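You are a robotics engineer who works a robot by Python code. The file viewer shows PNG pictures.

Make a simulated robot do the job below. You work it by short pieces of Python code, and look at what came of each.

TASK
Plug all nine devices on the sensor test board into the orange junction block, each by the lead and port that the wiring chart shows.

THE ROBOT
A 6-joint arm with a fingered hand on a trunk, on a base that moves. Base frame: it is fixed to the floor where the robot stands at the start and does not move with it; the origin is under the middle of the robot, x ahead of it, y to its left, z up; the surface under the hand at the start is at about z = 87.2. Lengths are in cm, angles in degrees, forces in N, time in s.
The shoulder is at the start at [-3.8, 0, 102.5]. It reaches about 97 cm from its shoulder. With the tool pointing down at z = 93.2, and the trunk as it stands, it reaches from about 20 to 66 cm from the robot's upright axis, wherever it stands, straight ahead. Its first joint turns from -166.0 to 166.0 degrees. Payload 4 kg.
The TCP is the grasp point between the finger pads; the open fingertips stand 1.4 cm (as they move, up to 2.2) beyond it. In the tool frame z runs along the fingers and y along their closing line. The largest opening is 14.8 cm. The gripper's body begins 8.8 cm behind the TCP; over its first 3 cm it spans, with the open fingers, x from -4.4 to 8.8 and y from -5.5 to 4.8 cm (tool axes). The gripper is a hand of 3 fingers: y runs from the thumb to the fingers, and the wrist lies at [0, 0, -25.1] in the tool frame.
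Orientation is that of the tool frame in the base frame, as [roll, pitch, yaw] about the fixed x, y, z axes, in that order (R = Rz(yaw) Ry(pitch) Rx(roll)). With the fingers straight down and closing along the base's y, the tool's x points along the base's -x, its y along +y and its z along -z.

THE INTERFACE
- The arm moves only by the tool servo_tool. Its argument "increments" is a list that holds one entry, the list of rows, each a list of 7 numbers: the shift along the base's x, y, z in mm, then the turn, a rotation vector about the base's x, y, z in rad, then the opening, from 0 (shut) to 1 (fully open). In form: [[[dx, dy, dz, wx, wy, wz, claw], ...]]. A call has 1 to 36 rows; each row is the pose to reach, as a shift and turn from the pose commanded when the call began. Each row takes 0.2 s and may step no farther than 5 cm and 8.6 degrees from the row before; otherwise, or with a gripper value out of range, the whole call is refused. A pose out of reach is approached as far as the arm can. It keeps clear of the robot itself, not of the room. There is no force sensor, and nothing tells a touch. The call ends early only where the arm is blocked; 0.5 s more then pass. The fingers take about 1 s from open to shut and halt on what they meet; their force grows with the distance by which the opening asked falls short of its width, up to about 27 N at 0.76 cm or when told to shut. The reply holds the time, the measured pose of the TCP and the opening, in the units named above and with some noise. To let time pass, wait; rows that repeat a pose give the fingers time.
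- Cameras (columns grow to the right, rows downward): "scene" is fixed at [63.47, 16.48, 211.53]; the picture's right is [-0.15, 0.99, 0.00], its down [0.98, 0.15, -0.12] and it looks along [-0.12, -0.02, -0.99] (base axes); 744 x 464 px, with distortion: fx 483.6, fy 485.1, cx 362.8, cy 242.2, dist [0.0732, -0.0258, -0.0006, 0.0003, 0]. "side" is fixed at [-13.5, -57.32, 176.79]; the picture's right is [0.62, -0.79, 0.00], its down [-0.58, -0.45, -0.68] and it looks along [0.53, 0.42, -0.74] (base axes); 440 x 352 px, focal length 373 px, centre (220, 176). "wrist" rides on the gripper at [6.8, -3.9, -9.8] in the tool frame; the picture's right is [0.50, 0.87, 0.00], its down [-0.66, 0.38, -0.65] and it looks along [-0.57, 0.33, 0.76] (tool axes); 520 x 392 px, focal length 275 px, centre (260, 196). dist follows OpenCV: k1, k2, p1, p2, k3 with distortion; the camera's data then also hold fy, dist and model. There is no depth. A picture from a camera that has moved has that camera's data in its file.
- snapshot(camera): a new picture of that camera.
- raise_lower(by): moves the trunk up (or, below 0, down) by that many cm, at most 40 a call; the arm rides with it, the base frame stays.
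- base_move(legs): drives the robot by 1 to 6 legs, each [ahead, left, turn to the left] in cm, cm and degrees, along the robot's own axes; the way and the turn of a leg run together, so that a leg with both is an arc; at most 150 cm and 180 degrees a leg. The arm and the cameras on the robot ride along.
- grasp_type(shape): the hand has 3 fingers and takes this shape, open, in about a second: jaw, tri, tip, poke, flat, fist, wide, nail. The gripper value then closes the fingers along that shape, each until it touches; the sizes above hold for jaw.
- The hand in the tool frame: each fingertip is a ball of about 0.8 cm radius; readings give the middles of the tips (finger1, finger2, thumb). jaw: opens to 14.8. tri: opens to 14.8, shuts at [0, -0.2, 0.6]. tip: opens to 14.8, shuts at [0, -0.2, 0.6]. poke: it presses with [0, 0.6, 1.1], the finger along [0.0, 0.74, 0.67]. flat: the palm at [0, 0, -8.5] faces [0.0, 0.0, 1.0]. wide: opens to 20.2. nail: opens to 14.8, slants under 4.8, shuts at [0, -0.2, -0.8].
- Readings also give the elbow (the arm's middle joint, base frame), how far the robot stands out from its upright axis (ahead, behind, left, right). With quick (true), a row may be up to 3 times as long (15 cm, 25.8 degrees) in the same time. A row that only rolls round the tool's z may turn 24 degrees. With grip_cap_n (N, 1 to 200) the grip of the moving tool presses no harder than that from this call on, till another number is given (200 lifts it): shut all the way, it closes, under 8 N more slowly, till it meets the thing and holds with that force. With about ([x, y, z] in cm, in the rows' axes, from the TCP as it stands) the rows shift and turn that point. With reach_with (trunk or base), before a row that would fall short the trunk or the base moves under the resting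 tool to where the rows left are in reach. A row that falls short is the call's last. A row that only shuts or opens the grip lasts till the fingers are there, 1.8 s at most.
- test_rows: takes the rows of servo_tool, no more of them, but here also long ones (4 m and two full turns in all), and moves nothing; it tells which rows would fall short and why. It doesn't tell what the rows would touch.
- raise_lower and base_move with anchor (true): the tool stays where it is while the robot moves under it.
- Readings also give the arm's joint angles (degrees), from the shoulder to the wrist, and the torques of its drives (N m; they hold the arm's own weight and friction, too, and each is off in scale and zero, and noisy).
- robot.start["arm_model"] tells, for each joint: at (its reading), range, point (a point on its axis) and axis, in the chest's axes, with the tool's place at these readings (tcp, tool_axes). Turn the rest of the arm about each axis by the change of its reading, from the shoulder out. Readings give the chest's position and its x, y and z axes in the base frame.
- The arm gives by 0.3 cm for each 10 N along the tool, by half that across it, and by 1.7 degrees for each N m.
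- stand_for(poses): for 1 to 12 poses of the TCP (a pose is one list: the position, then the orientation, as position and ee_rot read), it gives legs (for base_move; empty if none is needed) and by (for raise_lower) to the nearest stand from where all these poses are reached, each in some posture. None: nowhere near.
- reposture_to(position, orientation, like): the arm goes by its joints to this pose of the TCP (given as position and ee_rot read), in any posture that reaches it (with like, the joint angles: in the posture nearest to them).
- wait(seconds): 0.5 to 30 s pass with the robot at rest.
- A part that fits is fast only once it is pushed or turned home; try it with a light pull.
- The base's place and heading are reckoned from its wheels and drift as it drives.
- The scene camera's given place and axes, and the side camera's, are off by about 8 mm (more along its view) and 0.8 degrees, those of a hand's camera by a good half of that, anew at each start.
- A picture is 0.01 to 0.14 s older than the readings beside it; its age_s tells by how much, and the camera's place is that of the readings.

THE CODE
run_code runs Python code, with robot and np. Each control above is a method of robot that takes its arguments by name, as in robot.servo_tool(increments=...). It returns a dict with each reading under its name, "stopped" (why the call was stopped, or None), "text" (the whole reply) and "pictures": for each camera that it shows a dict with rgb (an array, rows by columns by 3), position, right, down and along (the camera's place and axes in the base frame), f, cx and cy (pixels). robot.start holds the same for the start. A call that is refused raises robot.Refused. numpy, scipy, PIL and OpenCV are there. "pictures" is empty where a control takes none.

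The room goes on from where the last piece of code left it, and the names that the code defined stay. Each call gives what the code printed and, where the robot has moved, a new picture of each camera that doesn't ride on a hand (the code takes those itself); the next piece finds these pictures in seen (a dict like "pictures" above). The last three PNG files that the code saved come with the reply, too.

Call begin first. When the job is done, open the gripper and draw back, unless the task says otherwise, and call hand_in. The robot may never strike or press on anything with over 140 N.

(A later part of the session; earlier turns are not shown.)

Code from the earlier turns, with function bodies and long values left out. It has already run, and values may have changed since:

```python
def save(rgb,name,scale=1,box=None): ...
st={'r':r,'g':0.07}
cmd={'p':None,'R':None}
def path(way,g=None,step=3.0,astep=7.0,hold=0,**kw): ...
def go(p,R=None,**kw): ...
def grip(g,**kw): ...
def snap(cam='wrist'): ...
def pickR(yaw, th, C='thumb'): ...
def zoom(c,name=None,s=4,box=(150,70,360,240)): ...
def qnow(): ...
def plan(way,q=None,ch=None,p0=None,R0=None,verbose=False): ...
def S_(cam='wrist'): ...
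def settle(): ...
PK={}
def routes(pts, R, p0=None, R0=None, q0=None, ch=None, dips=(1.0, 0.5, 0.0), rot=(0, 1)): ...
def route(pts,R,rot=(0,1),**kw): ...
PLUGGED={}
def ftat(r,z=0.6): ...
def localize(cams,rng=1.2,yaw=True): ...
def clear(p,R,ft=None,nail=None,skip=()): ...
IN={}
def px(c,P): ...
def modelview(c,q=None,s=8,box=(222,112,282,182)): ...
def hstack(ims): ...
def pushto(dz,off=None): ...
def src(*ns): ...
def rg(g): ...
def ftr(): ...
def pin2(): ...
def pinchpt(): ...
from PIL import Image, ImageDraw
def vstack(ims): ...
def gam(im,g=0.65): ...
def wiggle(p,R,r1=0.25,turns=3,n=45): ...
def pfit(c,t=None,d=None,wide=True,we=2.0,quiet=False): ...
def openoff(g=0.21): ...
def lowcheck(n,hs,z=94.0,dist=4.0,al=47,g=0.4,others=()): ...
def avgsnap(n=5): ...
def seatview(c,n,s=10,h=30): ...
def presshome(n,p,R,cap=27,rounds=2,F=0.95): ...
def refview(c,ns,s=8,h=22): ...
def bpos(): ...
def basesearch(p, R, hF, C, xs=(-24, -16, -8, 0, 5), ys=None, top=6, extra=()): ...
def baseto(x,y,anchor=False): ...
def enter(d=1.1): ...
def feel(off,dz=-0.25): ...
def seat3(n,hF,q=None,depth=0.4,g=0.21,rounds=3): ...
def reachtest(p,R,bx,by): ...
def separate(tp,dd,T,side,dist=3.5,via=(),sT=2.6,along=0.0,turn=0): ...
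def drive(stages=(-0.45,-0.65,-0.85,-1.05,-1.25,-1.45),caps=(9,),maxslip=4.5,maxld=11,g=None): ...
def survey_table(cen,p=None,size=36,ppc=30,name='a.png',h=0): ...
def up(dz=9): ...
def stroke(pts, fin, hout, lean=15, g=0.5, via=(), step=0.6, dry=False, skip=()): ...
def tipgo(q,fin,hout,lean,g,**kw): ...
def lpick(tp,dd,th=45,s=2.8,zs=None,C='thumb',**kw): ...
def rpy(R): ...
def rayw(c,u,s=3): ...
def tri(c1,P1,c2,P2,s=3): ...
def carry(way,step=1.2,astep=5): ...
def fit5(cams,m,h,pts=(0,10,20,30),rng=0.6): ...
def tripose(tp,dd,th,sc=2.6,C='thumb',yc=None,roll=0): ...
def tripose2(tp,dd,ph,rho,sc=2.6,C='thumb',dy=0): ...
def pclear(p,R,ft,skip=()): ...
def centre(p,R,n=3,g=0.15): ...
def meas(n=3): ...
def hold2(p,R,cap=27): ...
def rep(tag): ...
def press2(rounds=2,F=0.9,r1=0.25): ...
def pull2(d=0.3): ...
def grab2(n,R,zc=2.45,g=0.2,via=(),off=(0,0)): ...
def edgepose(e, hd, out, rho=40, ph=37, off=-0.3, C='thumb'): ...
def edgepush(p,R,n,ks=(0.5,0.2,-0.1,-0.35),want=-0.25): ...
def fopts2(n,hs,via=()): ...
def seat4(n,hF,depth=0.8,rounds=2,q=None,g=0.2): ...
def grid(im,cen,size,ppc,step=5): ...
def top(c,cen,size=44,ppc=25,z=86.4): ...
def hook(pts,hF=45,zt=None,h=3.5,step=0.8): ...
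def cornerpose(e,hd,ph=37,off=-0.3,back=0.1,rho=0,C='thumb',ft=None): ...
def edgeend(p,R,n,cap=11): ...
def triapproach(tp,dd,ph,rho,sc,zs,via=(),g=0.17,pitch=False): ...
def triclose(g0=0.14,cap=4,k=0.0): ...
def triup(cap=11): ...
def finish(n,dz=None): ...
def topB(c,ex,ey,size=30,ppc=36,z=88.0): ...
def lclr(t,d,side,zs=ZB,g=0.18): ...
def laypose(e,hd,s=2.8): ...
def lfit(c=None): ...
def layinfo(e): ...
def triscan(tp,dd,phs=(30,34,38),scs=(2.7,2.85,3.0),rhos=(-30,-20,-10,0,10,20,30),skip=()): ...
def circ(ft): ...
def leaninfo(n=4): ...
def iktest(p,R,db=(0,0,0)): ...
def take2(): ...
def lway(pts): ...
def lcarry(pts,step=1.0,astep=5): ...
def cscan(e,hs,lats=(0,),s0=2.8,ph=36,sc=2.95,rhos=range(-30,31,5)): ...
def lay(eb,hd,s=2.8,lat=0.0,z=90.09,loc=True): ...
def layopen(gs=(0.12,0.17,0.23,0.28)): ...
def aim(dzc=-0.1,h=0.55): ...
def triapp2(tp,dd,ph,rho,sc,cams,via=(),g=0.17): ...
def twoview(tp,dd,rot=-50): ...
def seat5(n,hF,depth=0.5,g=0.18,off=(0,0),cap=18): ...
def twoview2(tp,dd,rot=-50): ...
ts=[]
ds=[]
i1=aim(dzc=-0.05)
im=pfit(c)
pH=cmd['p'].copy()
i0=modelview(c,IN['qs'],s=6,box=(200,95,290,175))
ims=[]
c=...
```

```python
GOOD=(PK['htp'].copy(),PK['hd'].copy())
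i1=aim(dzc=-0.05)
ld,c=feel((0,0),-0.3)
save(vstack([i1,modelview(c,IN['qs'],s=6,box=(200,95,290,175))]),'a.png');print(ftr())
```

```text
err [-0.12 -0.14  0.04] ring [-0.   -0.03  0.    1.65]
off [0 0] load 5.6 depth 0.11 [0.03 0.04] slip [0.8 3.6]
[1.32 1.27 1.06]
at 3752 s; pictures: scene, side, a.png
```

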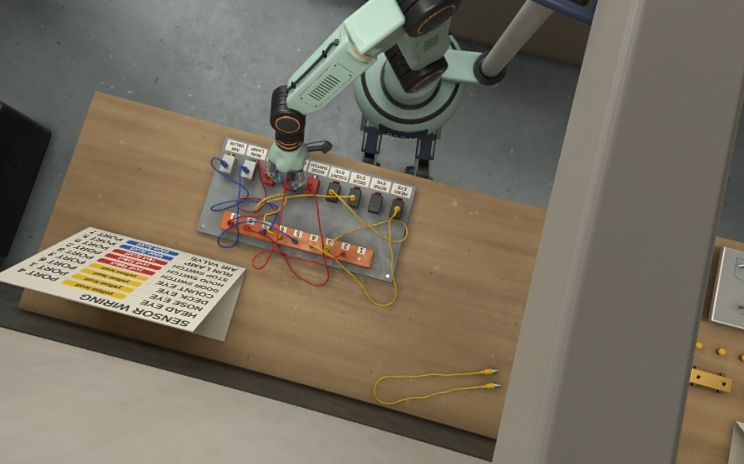

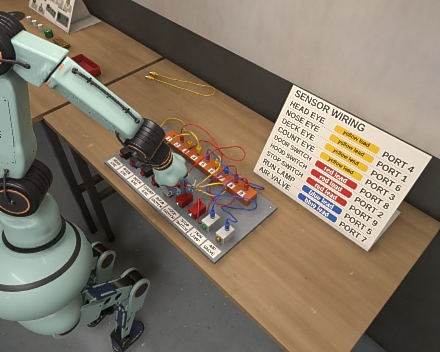

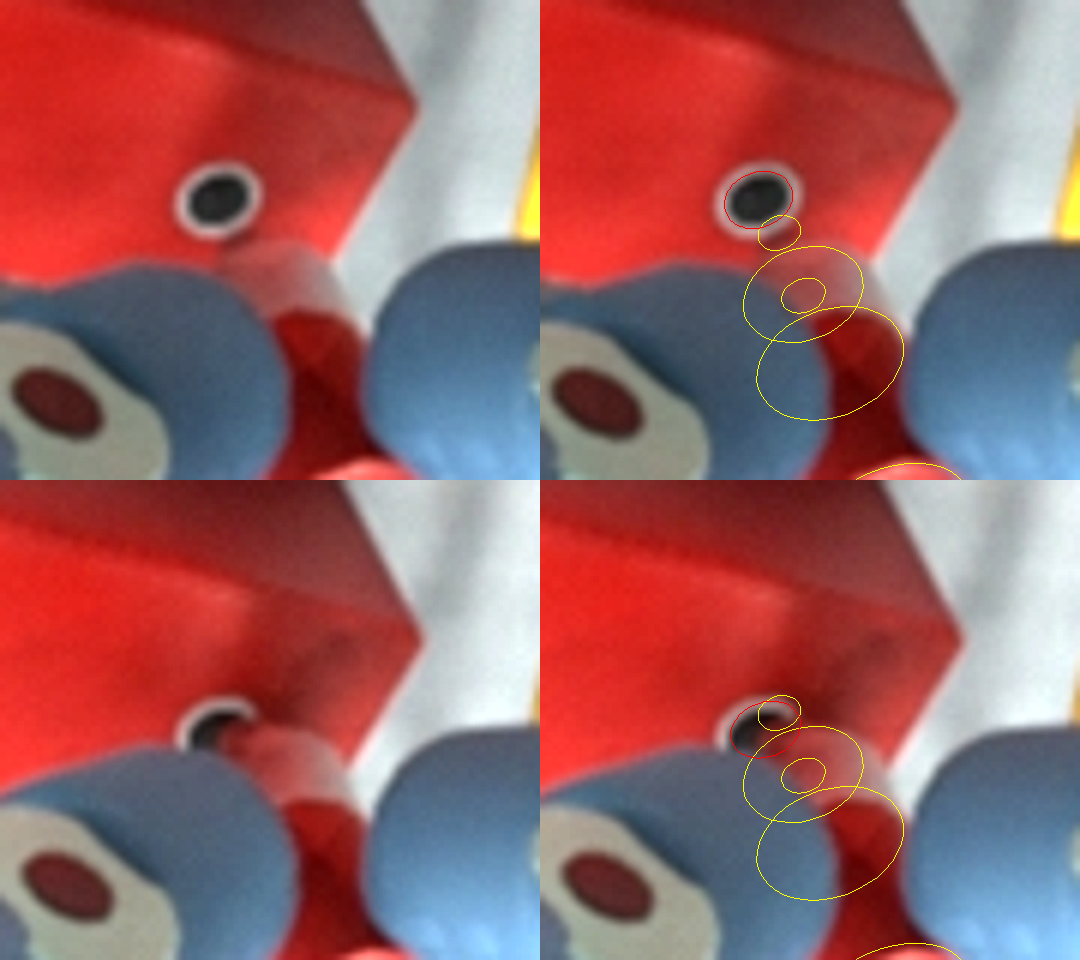

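```python
def bp_(c,uv,z):
    d=c['along']+c['right']*(uv[0]-c['cx'])/c['f']+c['down']*(uv[1]-c['cy'])/c['f'];d=np.array(d,float);p=np.array(c['position'],float);return p+d*(z-p[2])/d[2]
c=S_()
big=gam(zoom(c,s=16,box=(222,120,262,160)),0.8)
h=bp_(c,(200+222/6-0.5,95+253/6-0.5),90.09);pp=bp_(c,(200+243/6-0.5,95+262/6-0.5),90.2)
print(h,pp,h-pp,IN['qs'])
off=(h-pp)[:2]
go(cmd['p']+[0,0,0.6],step=0.2,hold=1);IN['c']=S_();i0=modelview(IN['c'],IN['qs'],s=6,box=(200,95,290,175))
ld,c=feel(off,-0.35)
save(vstack([hstack([big,gam(zoom(c,s=16,box=(222,120,262,160)),0.8)]),i0,modelview(c,IN['qs'],s=6,box=(200,95,290,175))]),'a.png');print(ftr())
```

```text
[35.86 -7.09 90.09] [36.04 -7.08 90.2 ] [-0.18 -0.   -0.11] [35.89 -7.05 90.09]
off [-0.18 -0.  ] load 2.4 depth 0.24 [-0.07  0.03] slip [4.6 4.4]
[1.29 1.27 0.99]
at 3755 s; pictures: scene, side, a.png
```

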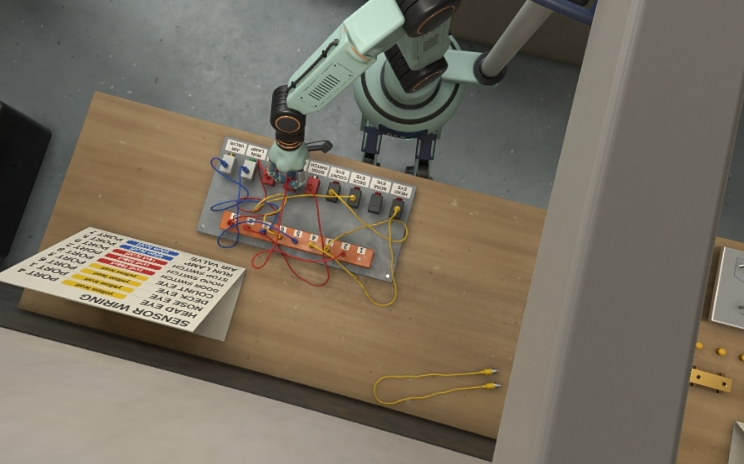

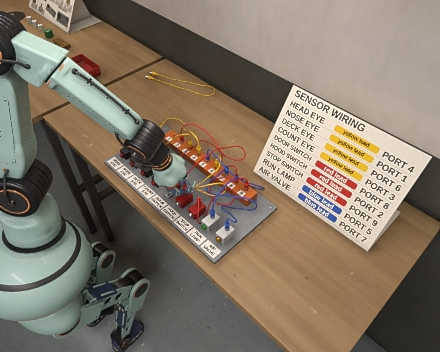

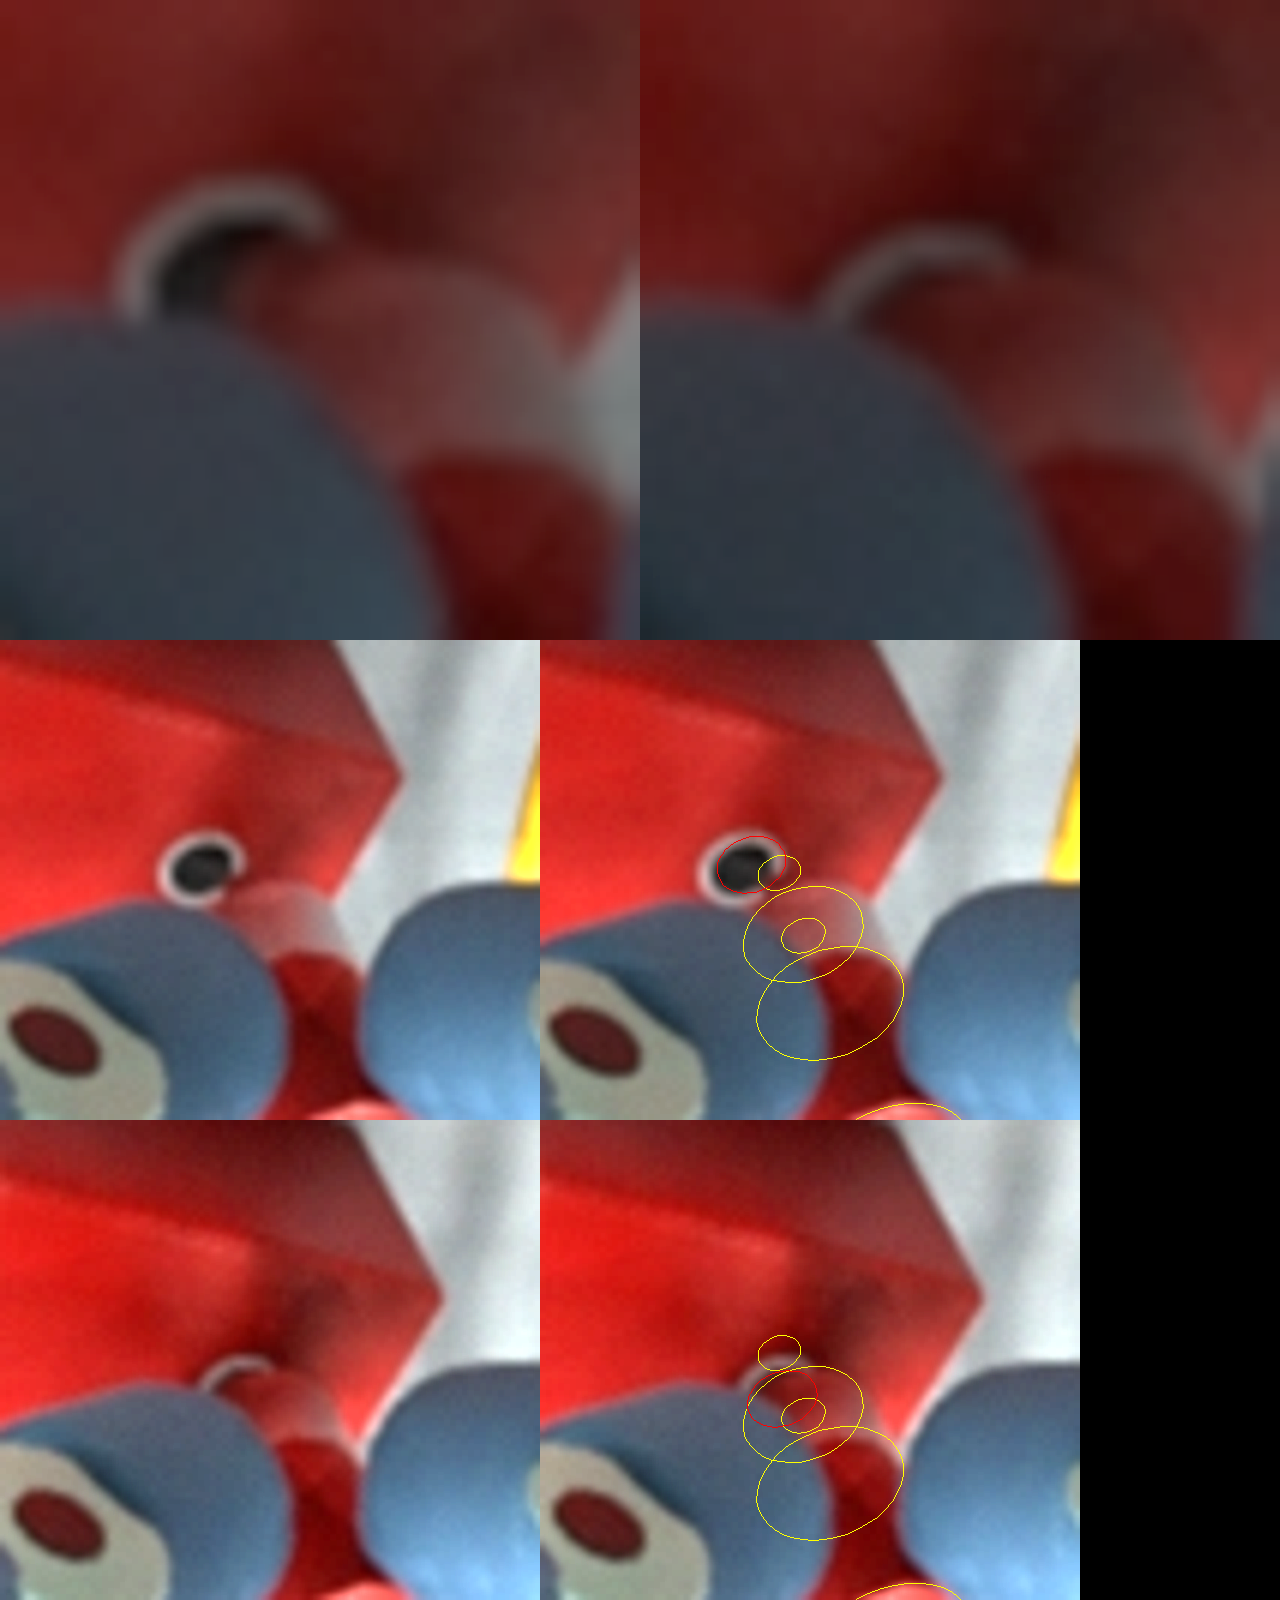

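```python
grip(0,grip_cap_n=11);ims=[gam(zoom(S_(),s=6,box=(215,105,305,215)),0.7)]
for dz in (-0.55,-0.75,-0.95):
    d,ld=pushto(dz);c=S_();print(ftr());ims.append(gam(zoom(c,s=6,box=(215,105,305,215)),0.7))
    if ld>10: break
save(hstack(ims[:1]+ims[-2:]),'a.png')
```

```text
dz -0.55 depth 0.28 load 6.6 by load 0.35 [0.12 0.06]
[1.39 1.27 0.99]
dz -0.75 depth 0.38 load 7.8 by load 0.52 [ 0.03 -0.02]
[1.39 1.27 0.99]
dz -0.95 depth 0.53 load 10.4 by load 0.64 [-0.06 -0.02]
[1.39 1.27 0.99]
at 3759 s; pictures: scene, side, a.png
```

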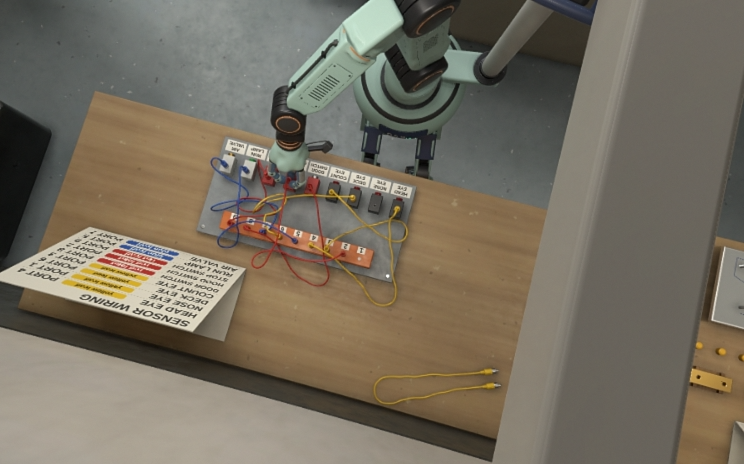

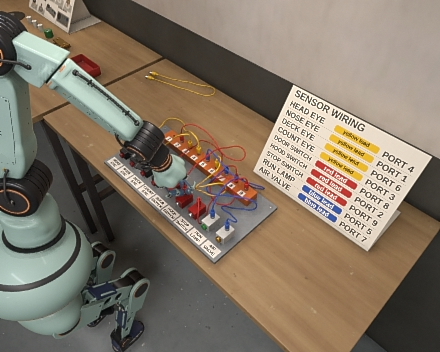

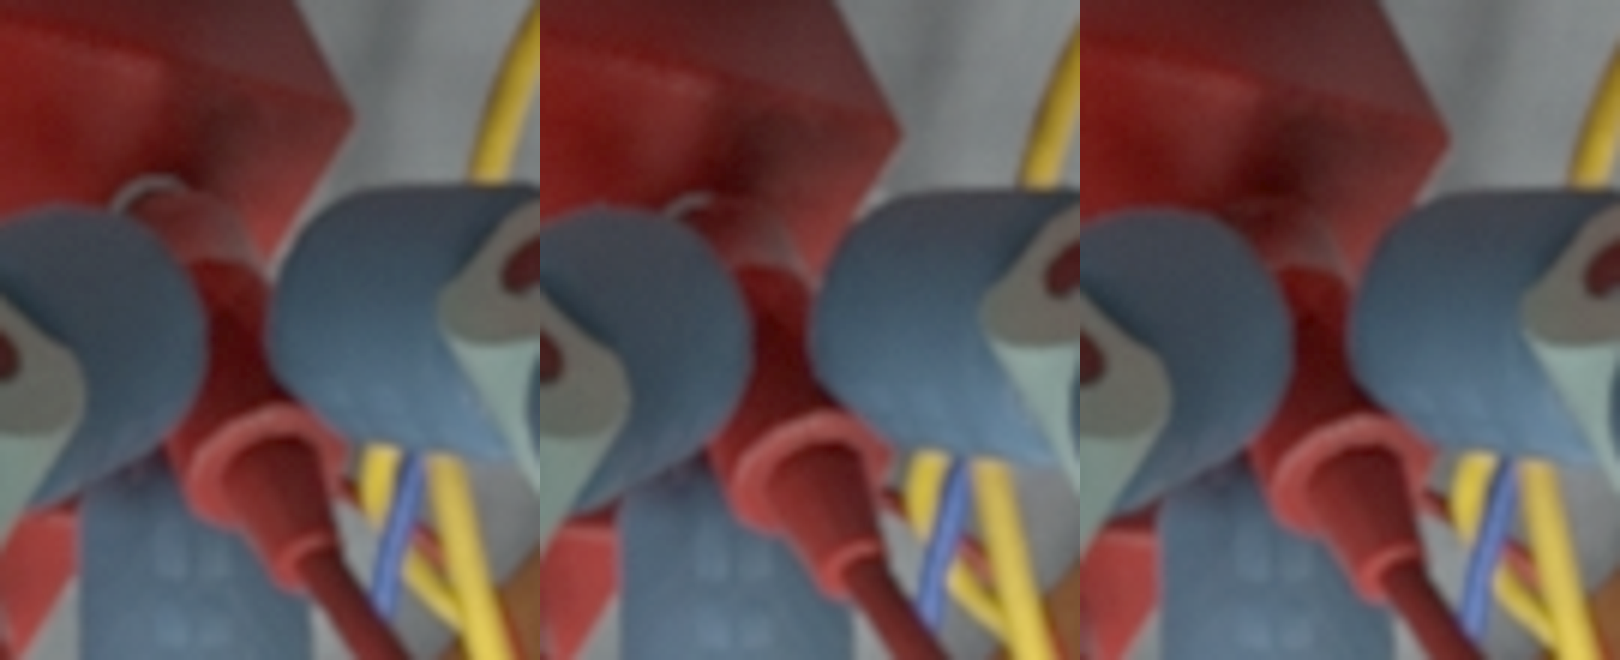

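```python
wiggle(cmd['p'].copy(),cmd['R'],r1=0.15,turns=2,n=20);ims=[]
for dz in (-0.95,-1.12,-1.28):
    d,ld=pushto(dz);c=S_();print(ftr());ims.append(gam(zoom(c,s=6,box=(215,105,305,215)),0.7))
    if ld>12: break
save(hstack(ims),'a.png')
```

```text
dz -0.95 depth 0.57 load 8.3 by load 0.70 [-0.04 -0.04]
[1.39 1.27 0.98]
dz -1.12 depth 0.75 load 9.1 by load 0.85 [ 0.02 -0.12]
[1.39 1.27 0.98]
dz -1.28 depth 0.86 load 7.7 by load 1.05 [-0.   -0.13]
[1.39 1.27 0.98]
at 3765 s; pictures: scene, side, a.png
```

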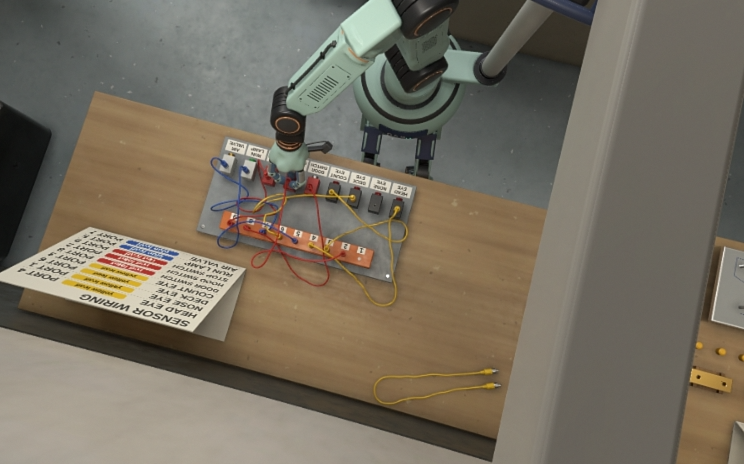

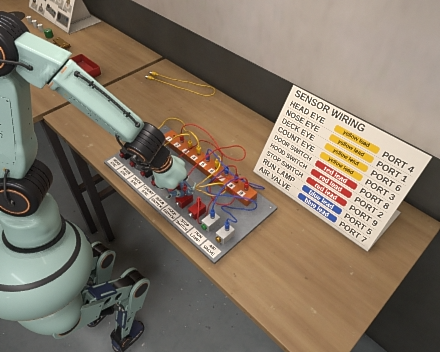

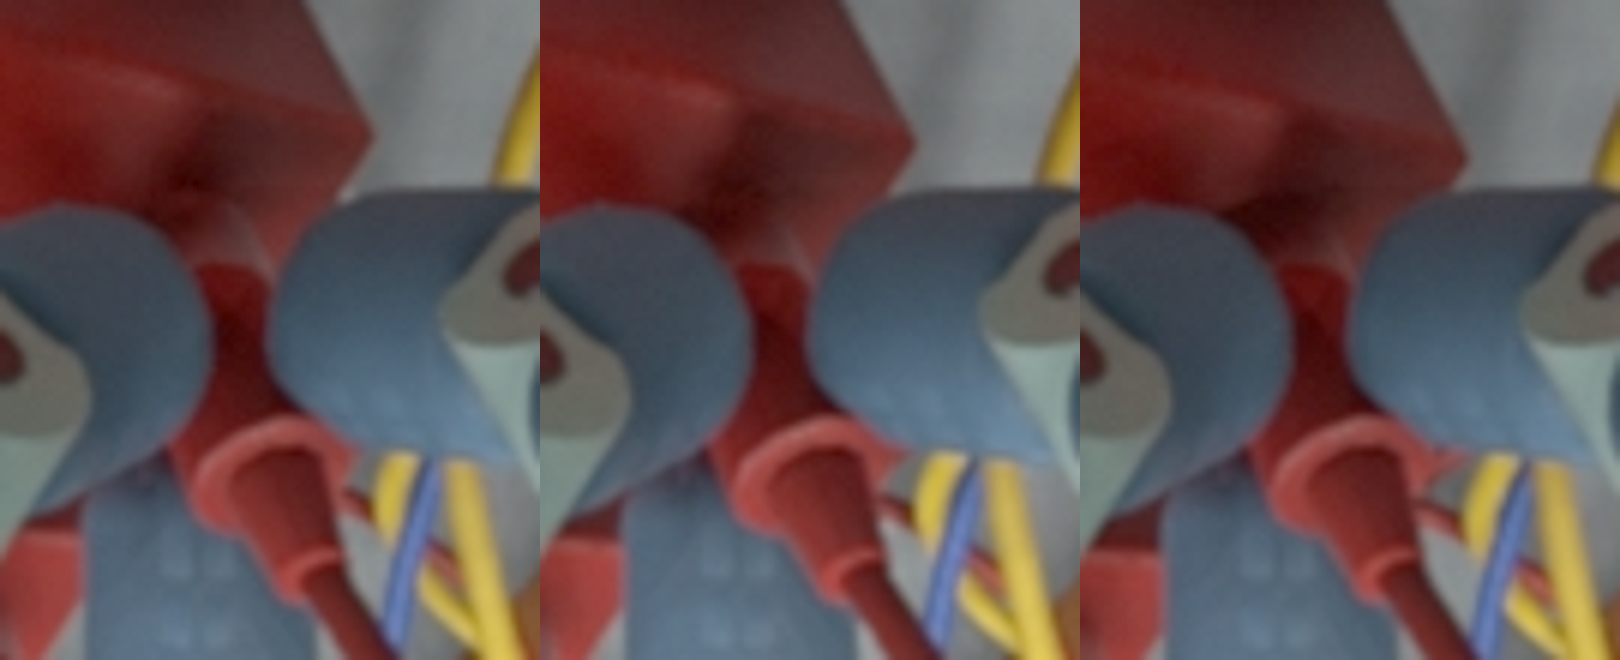

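```python
d,ld=pushto(-1.45);print(ftr())
i1=openoff(0.2)
save(i1,'a.png')
R=pickR(172,0,'thumb');q=IN['qs'];p=np.array([q[0],q[1],90.09+2.4+0.88-0.8])
print(pclear(p,R,ftat(rg(0.2)),skip=('HOOD',)),clear(p,R,ftat(rg(0.2)),skip=tuple('plug '+k for k in PLUGGED)),plan([(p,R)])[0],PLUGGED)
```

```text
dz -1.45 depth 0.97 load 9.4 by load 1.17 [-0.06 -0.03]
[1.39 1.27 0.98]
HOOD stand fit [-0.14  0.18  0.5   0.15 -0.32] 0.4
(1.56, 'DOOR', 2) (1.08, 'HOOD', 14) None {'AIR': 1, 'p7': 1, 'p9': 1, 'p6': 1, 'DECK': 1, 'STOP': 1, 'p3': 1, 'p8': 1, 'p5': 1, 'RUN': 1, 'COUNT': 1, 'DOOR': 1, 'p4': 1, 'HEAD': 1, 'p2': 1}
at 3768 s; pictures: scene, side, a.png
```

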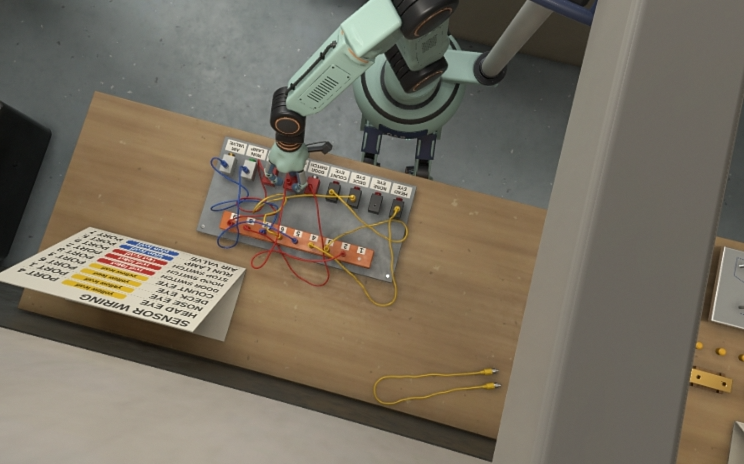

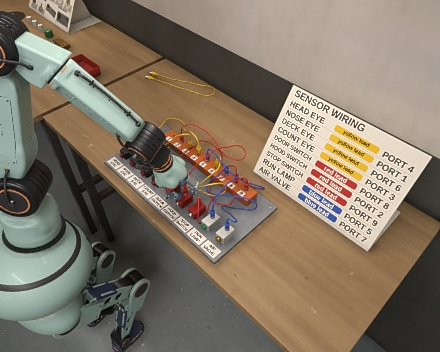

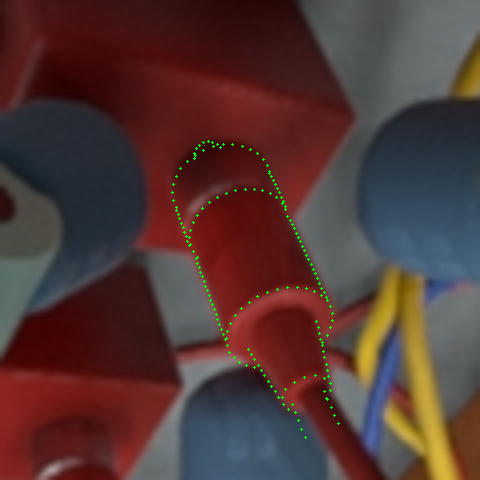

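```python
save(seat4('HOOD',172,depth=0.8,rounds=1,g=0.2),'a.png')
```

```text
(1.56, 'DOOR', 2) (1.08, 'HOOD', 14)
radii [1.38 1.3  1.28] off [0.05 0.04]
radii [1.38 1.3  1.28] [1.12 1.29 1.2 ] err [ 0.13 -0.09 -0.09]
press -0.09 (15) | wig -0.10 (12) | free -0.07 (1) | [1.12 1.29 1.05]
at 3788 s; pictures: scene, side, a.png
```

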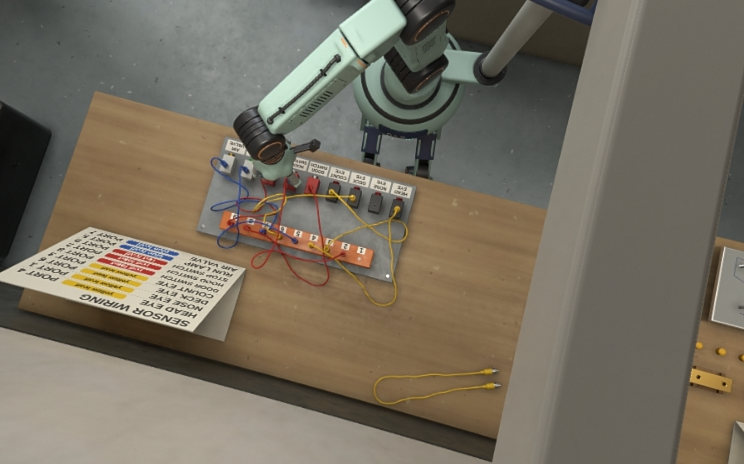

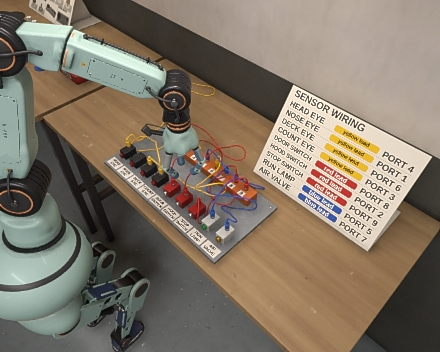

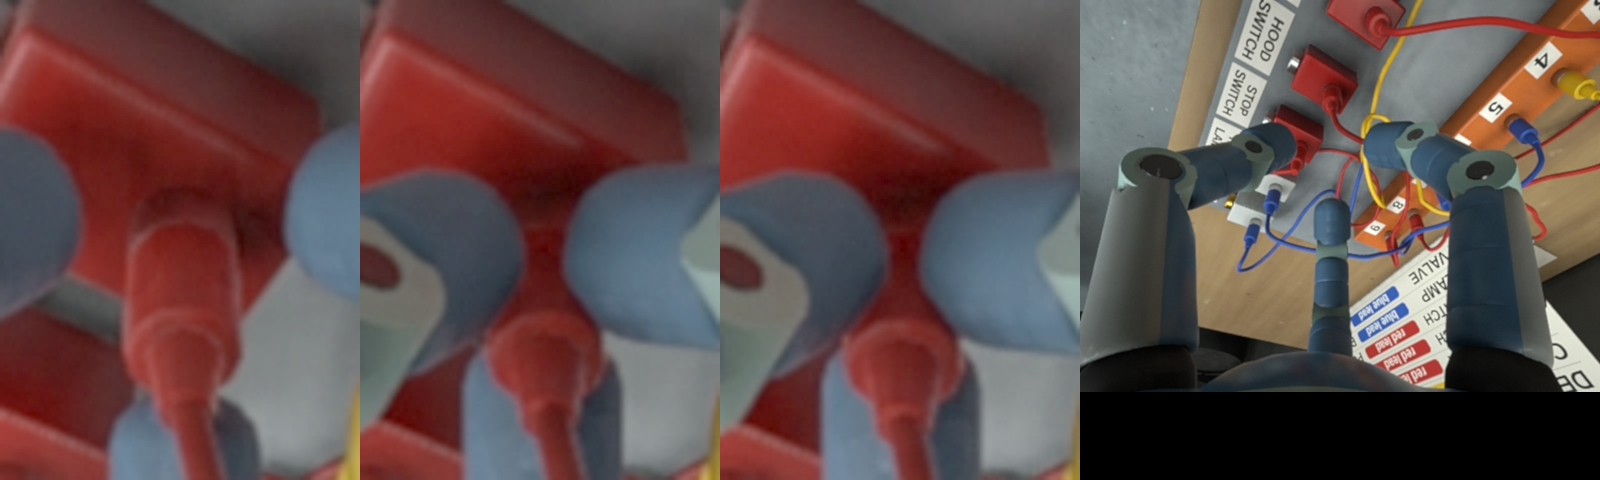

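```python
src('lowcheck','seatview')
print(PLUGGED)
r=lowcheck('HOOD',(215,225,205,235,195),z=95,dist=6.5,al=47,g=0.6)
c=avgsnap()
save(vstack([hstack([seatview(c,n,s=8,h=28) for n in ('HOOD','DOOR')]),gam(zoom(c,s=2,box=(0,0,520,392)))]),'a.png')
```

```text
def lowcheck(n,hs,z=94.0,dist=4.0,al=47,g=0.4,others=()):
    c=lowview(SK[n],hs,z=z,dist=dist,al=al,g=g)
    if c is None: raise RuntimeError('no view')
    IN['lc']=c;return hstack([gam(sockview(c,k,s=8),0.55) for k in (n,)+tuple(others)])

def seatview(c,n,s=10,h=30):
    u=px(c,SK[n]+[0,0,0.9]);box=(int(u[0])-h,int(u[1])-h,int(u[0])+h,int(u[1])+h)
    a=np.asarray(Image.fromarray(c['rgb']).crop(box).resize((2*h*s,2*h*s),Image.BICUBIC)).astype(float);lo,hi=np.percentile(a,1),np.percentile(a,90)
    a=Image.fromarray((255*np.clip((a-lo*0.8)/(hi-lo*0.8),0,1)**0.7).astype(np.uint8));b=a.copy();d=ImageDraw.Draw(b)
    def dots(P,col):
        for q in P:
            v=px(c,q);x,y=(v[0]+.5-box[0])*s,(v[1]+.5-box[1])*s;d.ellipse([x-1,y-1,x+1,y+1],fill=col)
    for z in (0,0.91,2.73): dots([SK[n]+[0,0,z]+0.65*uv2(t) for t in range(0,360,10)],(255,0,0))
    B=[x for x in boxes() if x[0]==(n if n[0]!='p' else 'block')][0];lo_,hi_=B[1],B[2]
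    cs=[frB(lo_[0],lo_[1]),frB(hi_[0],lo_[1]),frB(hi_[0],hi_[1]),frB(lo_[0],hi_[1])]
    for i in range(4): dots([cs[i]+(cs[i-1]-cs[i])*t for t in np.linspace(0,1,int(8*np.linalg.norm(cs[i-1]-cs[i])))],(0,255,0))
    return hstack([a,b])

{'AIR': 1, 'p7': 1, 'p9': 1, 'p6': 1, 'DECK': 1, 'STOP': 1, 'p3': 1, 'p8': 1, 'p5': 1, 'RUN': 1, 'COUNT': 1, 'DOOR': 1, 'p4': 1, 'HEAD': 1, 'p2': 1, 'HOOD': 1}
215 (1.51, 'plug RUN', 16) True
at 3799 s; pictures: scene, side, a.png
```

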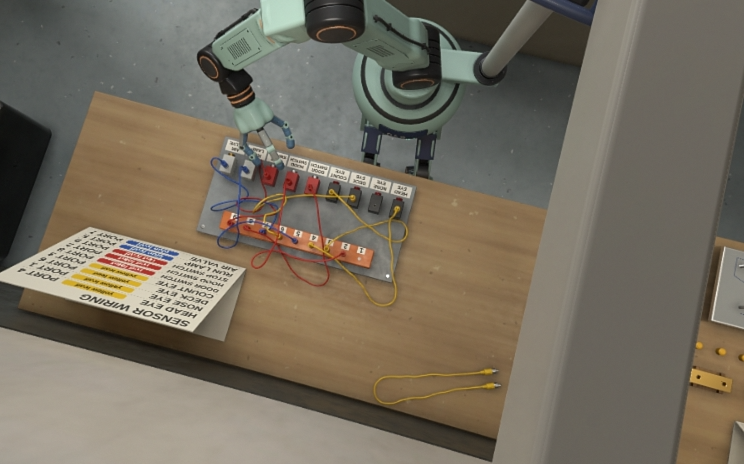

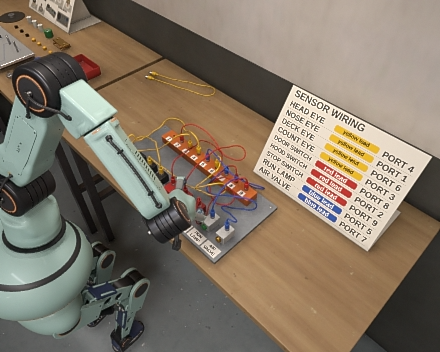

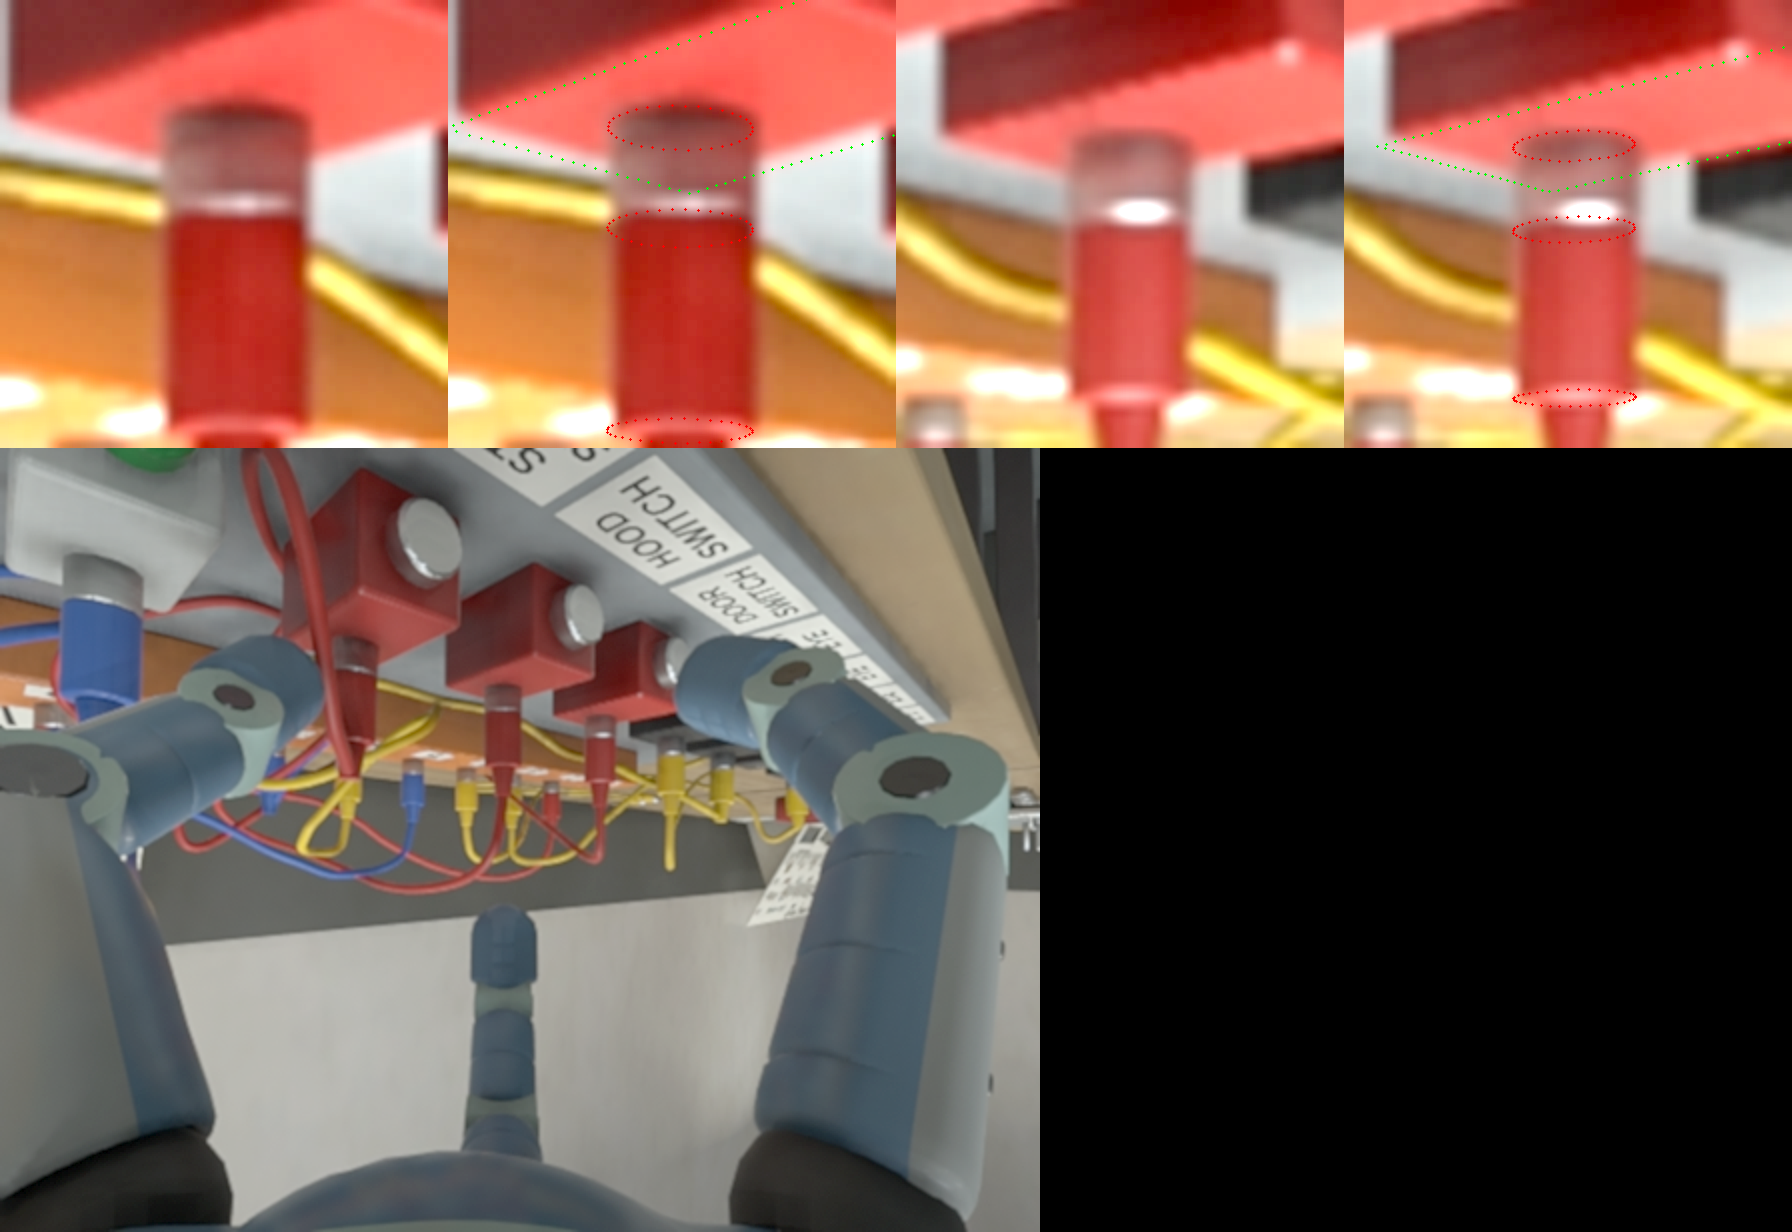

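```python
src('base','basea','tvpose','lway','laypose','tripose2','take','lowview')
print(qnow().round(),cmd['p'])
way=[(cmd['p']+[0,0,4],cmd['R'])]
print(plan(way)[0]);path(way)
R=pickR(190,0)
w,Q,d=routes([np.array([42,0,102.]),np.array([50,18,102.])],R)
print(w is not None,Q[-1].round() if w else Q)
```

```text
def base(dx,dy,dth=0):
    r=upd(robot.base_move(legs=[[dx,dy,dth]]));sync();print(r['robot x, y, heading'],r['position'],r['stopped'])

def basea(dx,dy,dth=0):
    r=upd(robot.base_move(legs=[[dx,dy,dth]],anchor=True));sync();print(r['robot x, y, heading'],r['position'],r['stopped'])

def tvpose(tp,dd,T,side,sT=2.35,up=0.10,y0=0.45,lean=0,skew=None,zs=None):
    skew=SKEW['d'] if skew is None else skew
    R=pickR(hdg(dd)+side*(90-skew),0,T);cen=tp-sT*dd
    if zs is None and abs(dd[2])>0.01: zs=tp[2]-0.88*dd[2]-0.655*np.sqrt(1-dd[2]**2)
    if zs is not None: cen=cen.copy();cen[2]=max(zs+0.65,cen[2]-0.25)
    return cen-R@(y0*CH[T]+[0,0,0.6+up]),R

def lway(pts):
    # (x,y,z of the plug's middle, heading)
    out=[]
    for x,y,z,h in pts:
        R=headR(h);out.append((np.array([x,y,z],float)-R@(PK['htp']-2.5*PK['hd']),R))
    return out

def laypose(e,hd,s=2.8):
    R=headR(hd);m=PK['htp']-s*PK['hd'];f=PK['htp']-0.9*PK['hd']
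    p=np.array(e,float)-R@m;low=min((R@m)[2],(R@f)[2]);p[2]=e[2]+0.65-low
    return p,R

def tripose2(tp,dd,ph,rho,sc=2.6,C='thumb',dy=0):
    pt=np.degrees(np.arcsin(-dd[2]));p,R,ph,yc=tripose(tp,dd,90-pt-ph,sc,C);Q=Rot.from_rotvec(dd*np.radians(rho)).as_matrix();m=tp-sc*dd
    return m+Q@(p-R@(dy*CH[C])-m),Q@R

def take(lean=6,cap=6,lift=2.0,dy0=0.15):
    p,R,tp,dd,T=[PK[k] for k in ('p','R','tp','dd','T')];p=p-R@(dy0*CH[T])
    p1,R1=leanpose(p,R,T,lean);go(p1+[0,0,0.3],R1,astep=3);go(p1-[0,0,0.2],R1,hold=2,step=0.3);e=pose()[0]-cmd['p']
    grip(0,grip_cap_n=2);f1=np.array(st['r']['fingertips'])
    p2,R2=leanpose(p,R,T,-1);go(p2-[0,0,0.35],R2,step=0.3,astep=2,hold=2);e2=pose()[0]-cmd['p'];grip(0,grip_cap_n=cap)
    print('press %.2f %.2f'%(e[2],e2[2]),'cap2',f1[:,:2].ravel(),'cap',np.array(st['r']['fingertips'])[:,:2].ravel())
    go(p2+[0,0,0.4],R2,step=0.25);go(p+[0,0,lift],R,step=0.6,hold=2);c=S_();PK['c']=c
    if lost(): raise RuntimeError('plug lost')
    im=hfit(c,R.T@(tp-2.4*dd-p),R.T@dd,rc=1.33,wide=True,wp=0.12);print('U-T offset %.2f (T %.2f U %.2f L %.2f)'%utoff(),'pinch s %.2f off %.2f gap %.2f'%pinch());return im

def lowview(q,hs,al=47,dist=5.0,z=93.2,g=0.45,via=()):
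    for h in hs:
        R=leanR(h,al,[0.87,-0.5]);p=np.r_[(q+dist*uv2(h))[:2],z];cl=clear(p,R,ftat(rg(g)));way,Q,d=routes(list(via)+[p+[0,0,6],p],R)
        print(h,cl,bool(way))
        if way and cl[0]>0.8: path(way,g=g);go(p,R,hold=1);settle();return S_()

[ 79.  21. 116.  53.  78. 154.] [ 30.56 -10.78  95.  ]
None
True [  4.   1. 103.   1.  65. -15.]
at 3800 s; pictures: scene, side
```

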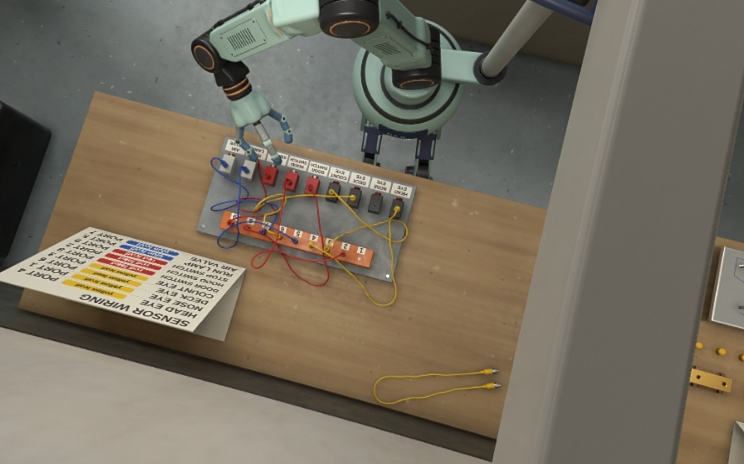

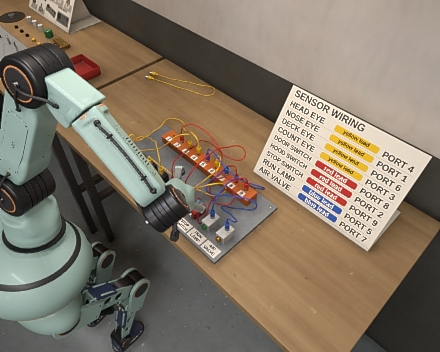

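```python
route([np.array([33,-10,102.5]),np.array([42,0,103.]),np.array([50,20,103.])],pickR(190,0),g=0.9)
settle();c=avgsnap(3);localize([c],1.0)
cs=snap('scene')
save(hstack([top(c,(50,18),size=40,ppc=22,z=88.5),top(cs,(62,25),size=64,ppc=14,z=87)]),'a.png')
save(gam(zoom(c,s=2,box=(0,0,520,392))),'b.png')
```

```text
board shift [-0.16  0.06] yaw 0.07 n 2 res med 0.02 max 0.02
at 3811 s; pictures: scene, side, a.png, b.png
```

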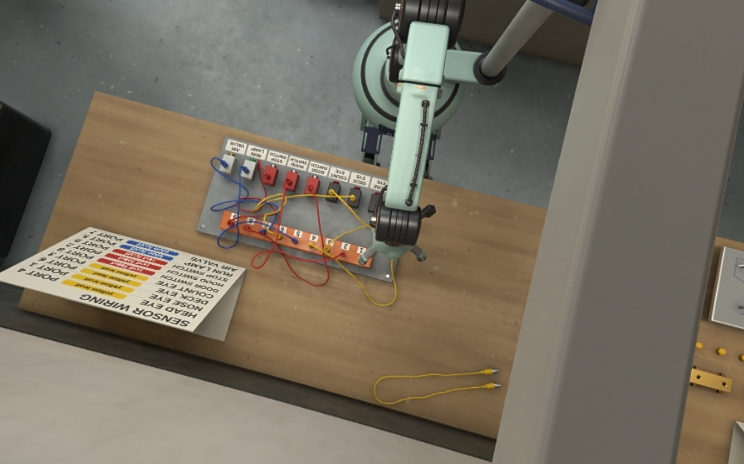

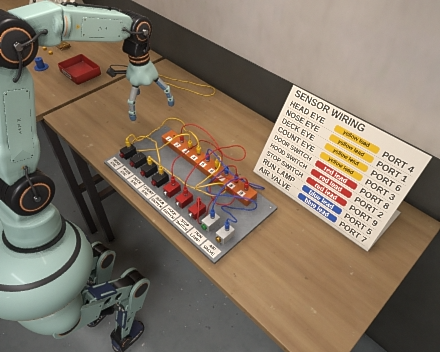

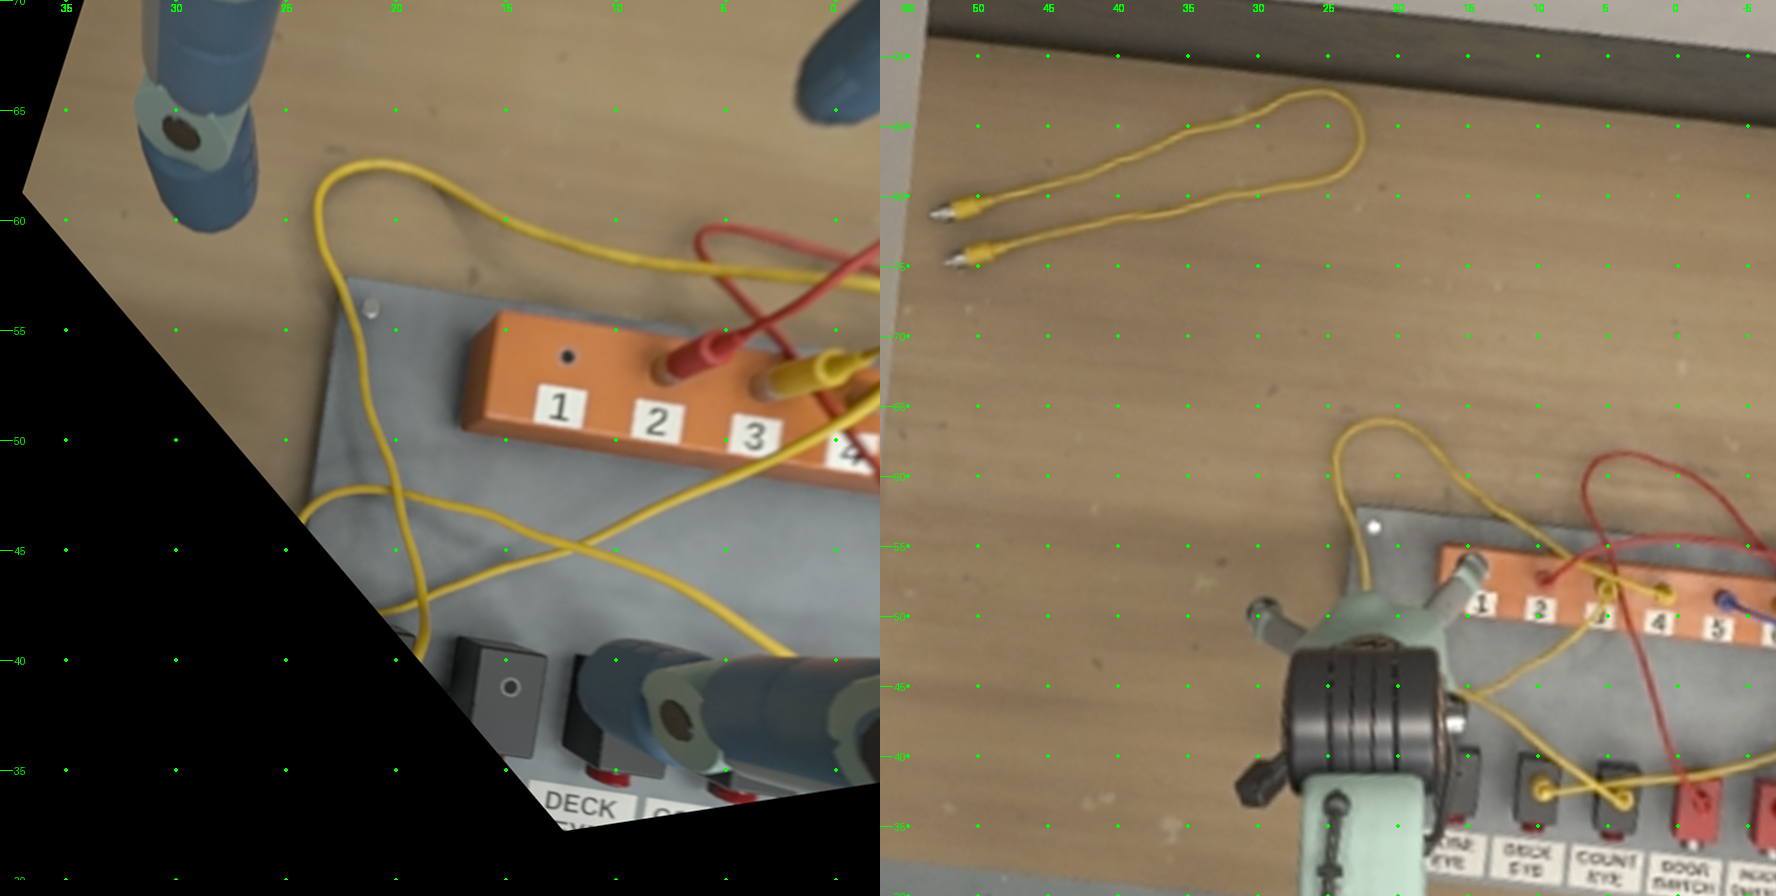

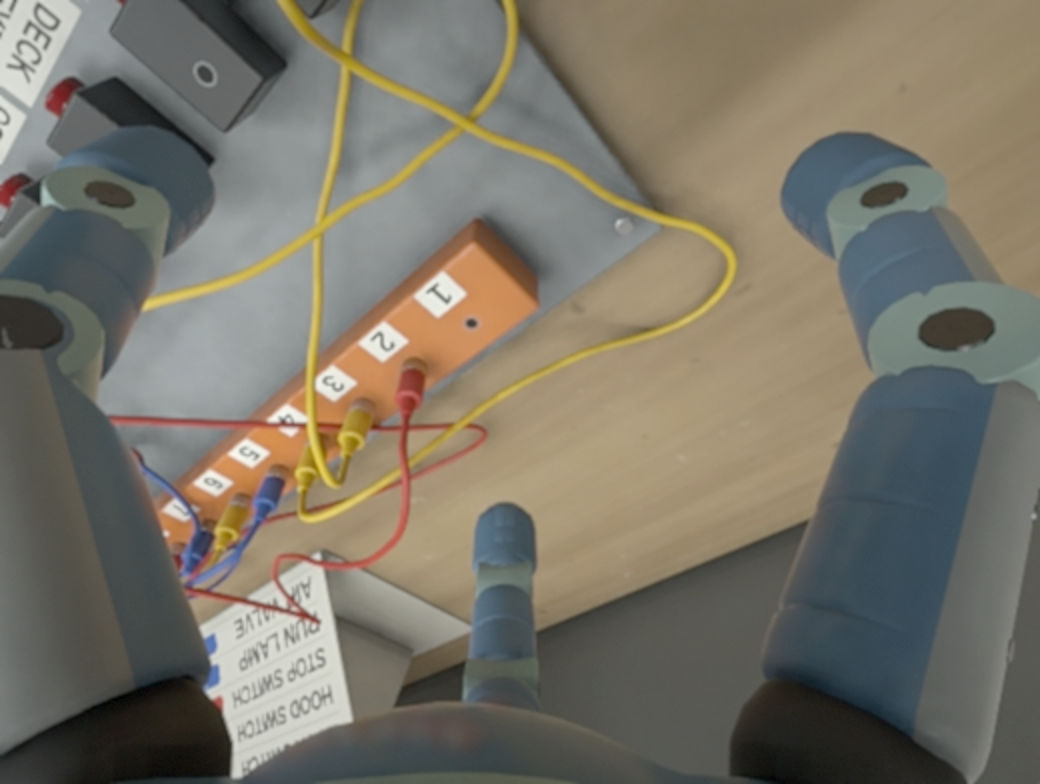

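```python
c2=snap('side');cs=snap('scene')
print({k:v for k,v in st['r'].items() if 'stand' in k or 'robot' in k})
im=Image.fromarray(c2['rgb']).crop((0,60,220,352)).resize((880,1168),Image.BICUBIC);d=ImageDraw.Draw(im)
for x in range(0,70,10):
    for y in range(10,90,10):
        u=px(c2,np.array([x,y,0.]));X,Y=(u[0]+.5)*4,(u[1]+.5-60)*4;d.ellipse([X-2,Y-2,X+2,Y+2],fill=(0,255,0));
        if x%20==0 and y%20==0: d.text((X+3,Y),'%d,%d'%(x,y),fill=(0,255,0))
save(hstack([gam(im,0.6),gam(zoom(cs,s=3,box=(330,0,600,260)),0.6)]),'a.png')
```

```text
{'robot x, y, heading': [9.28, 21.45, -0.6], 'stands out': [46.9, 31.3, 35.3, 26.0]}
at 3811 s; pictures: a.png
```

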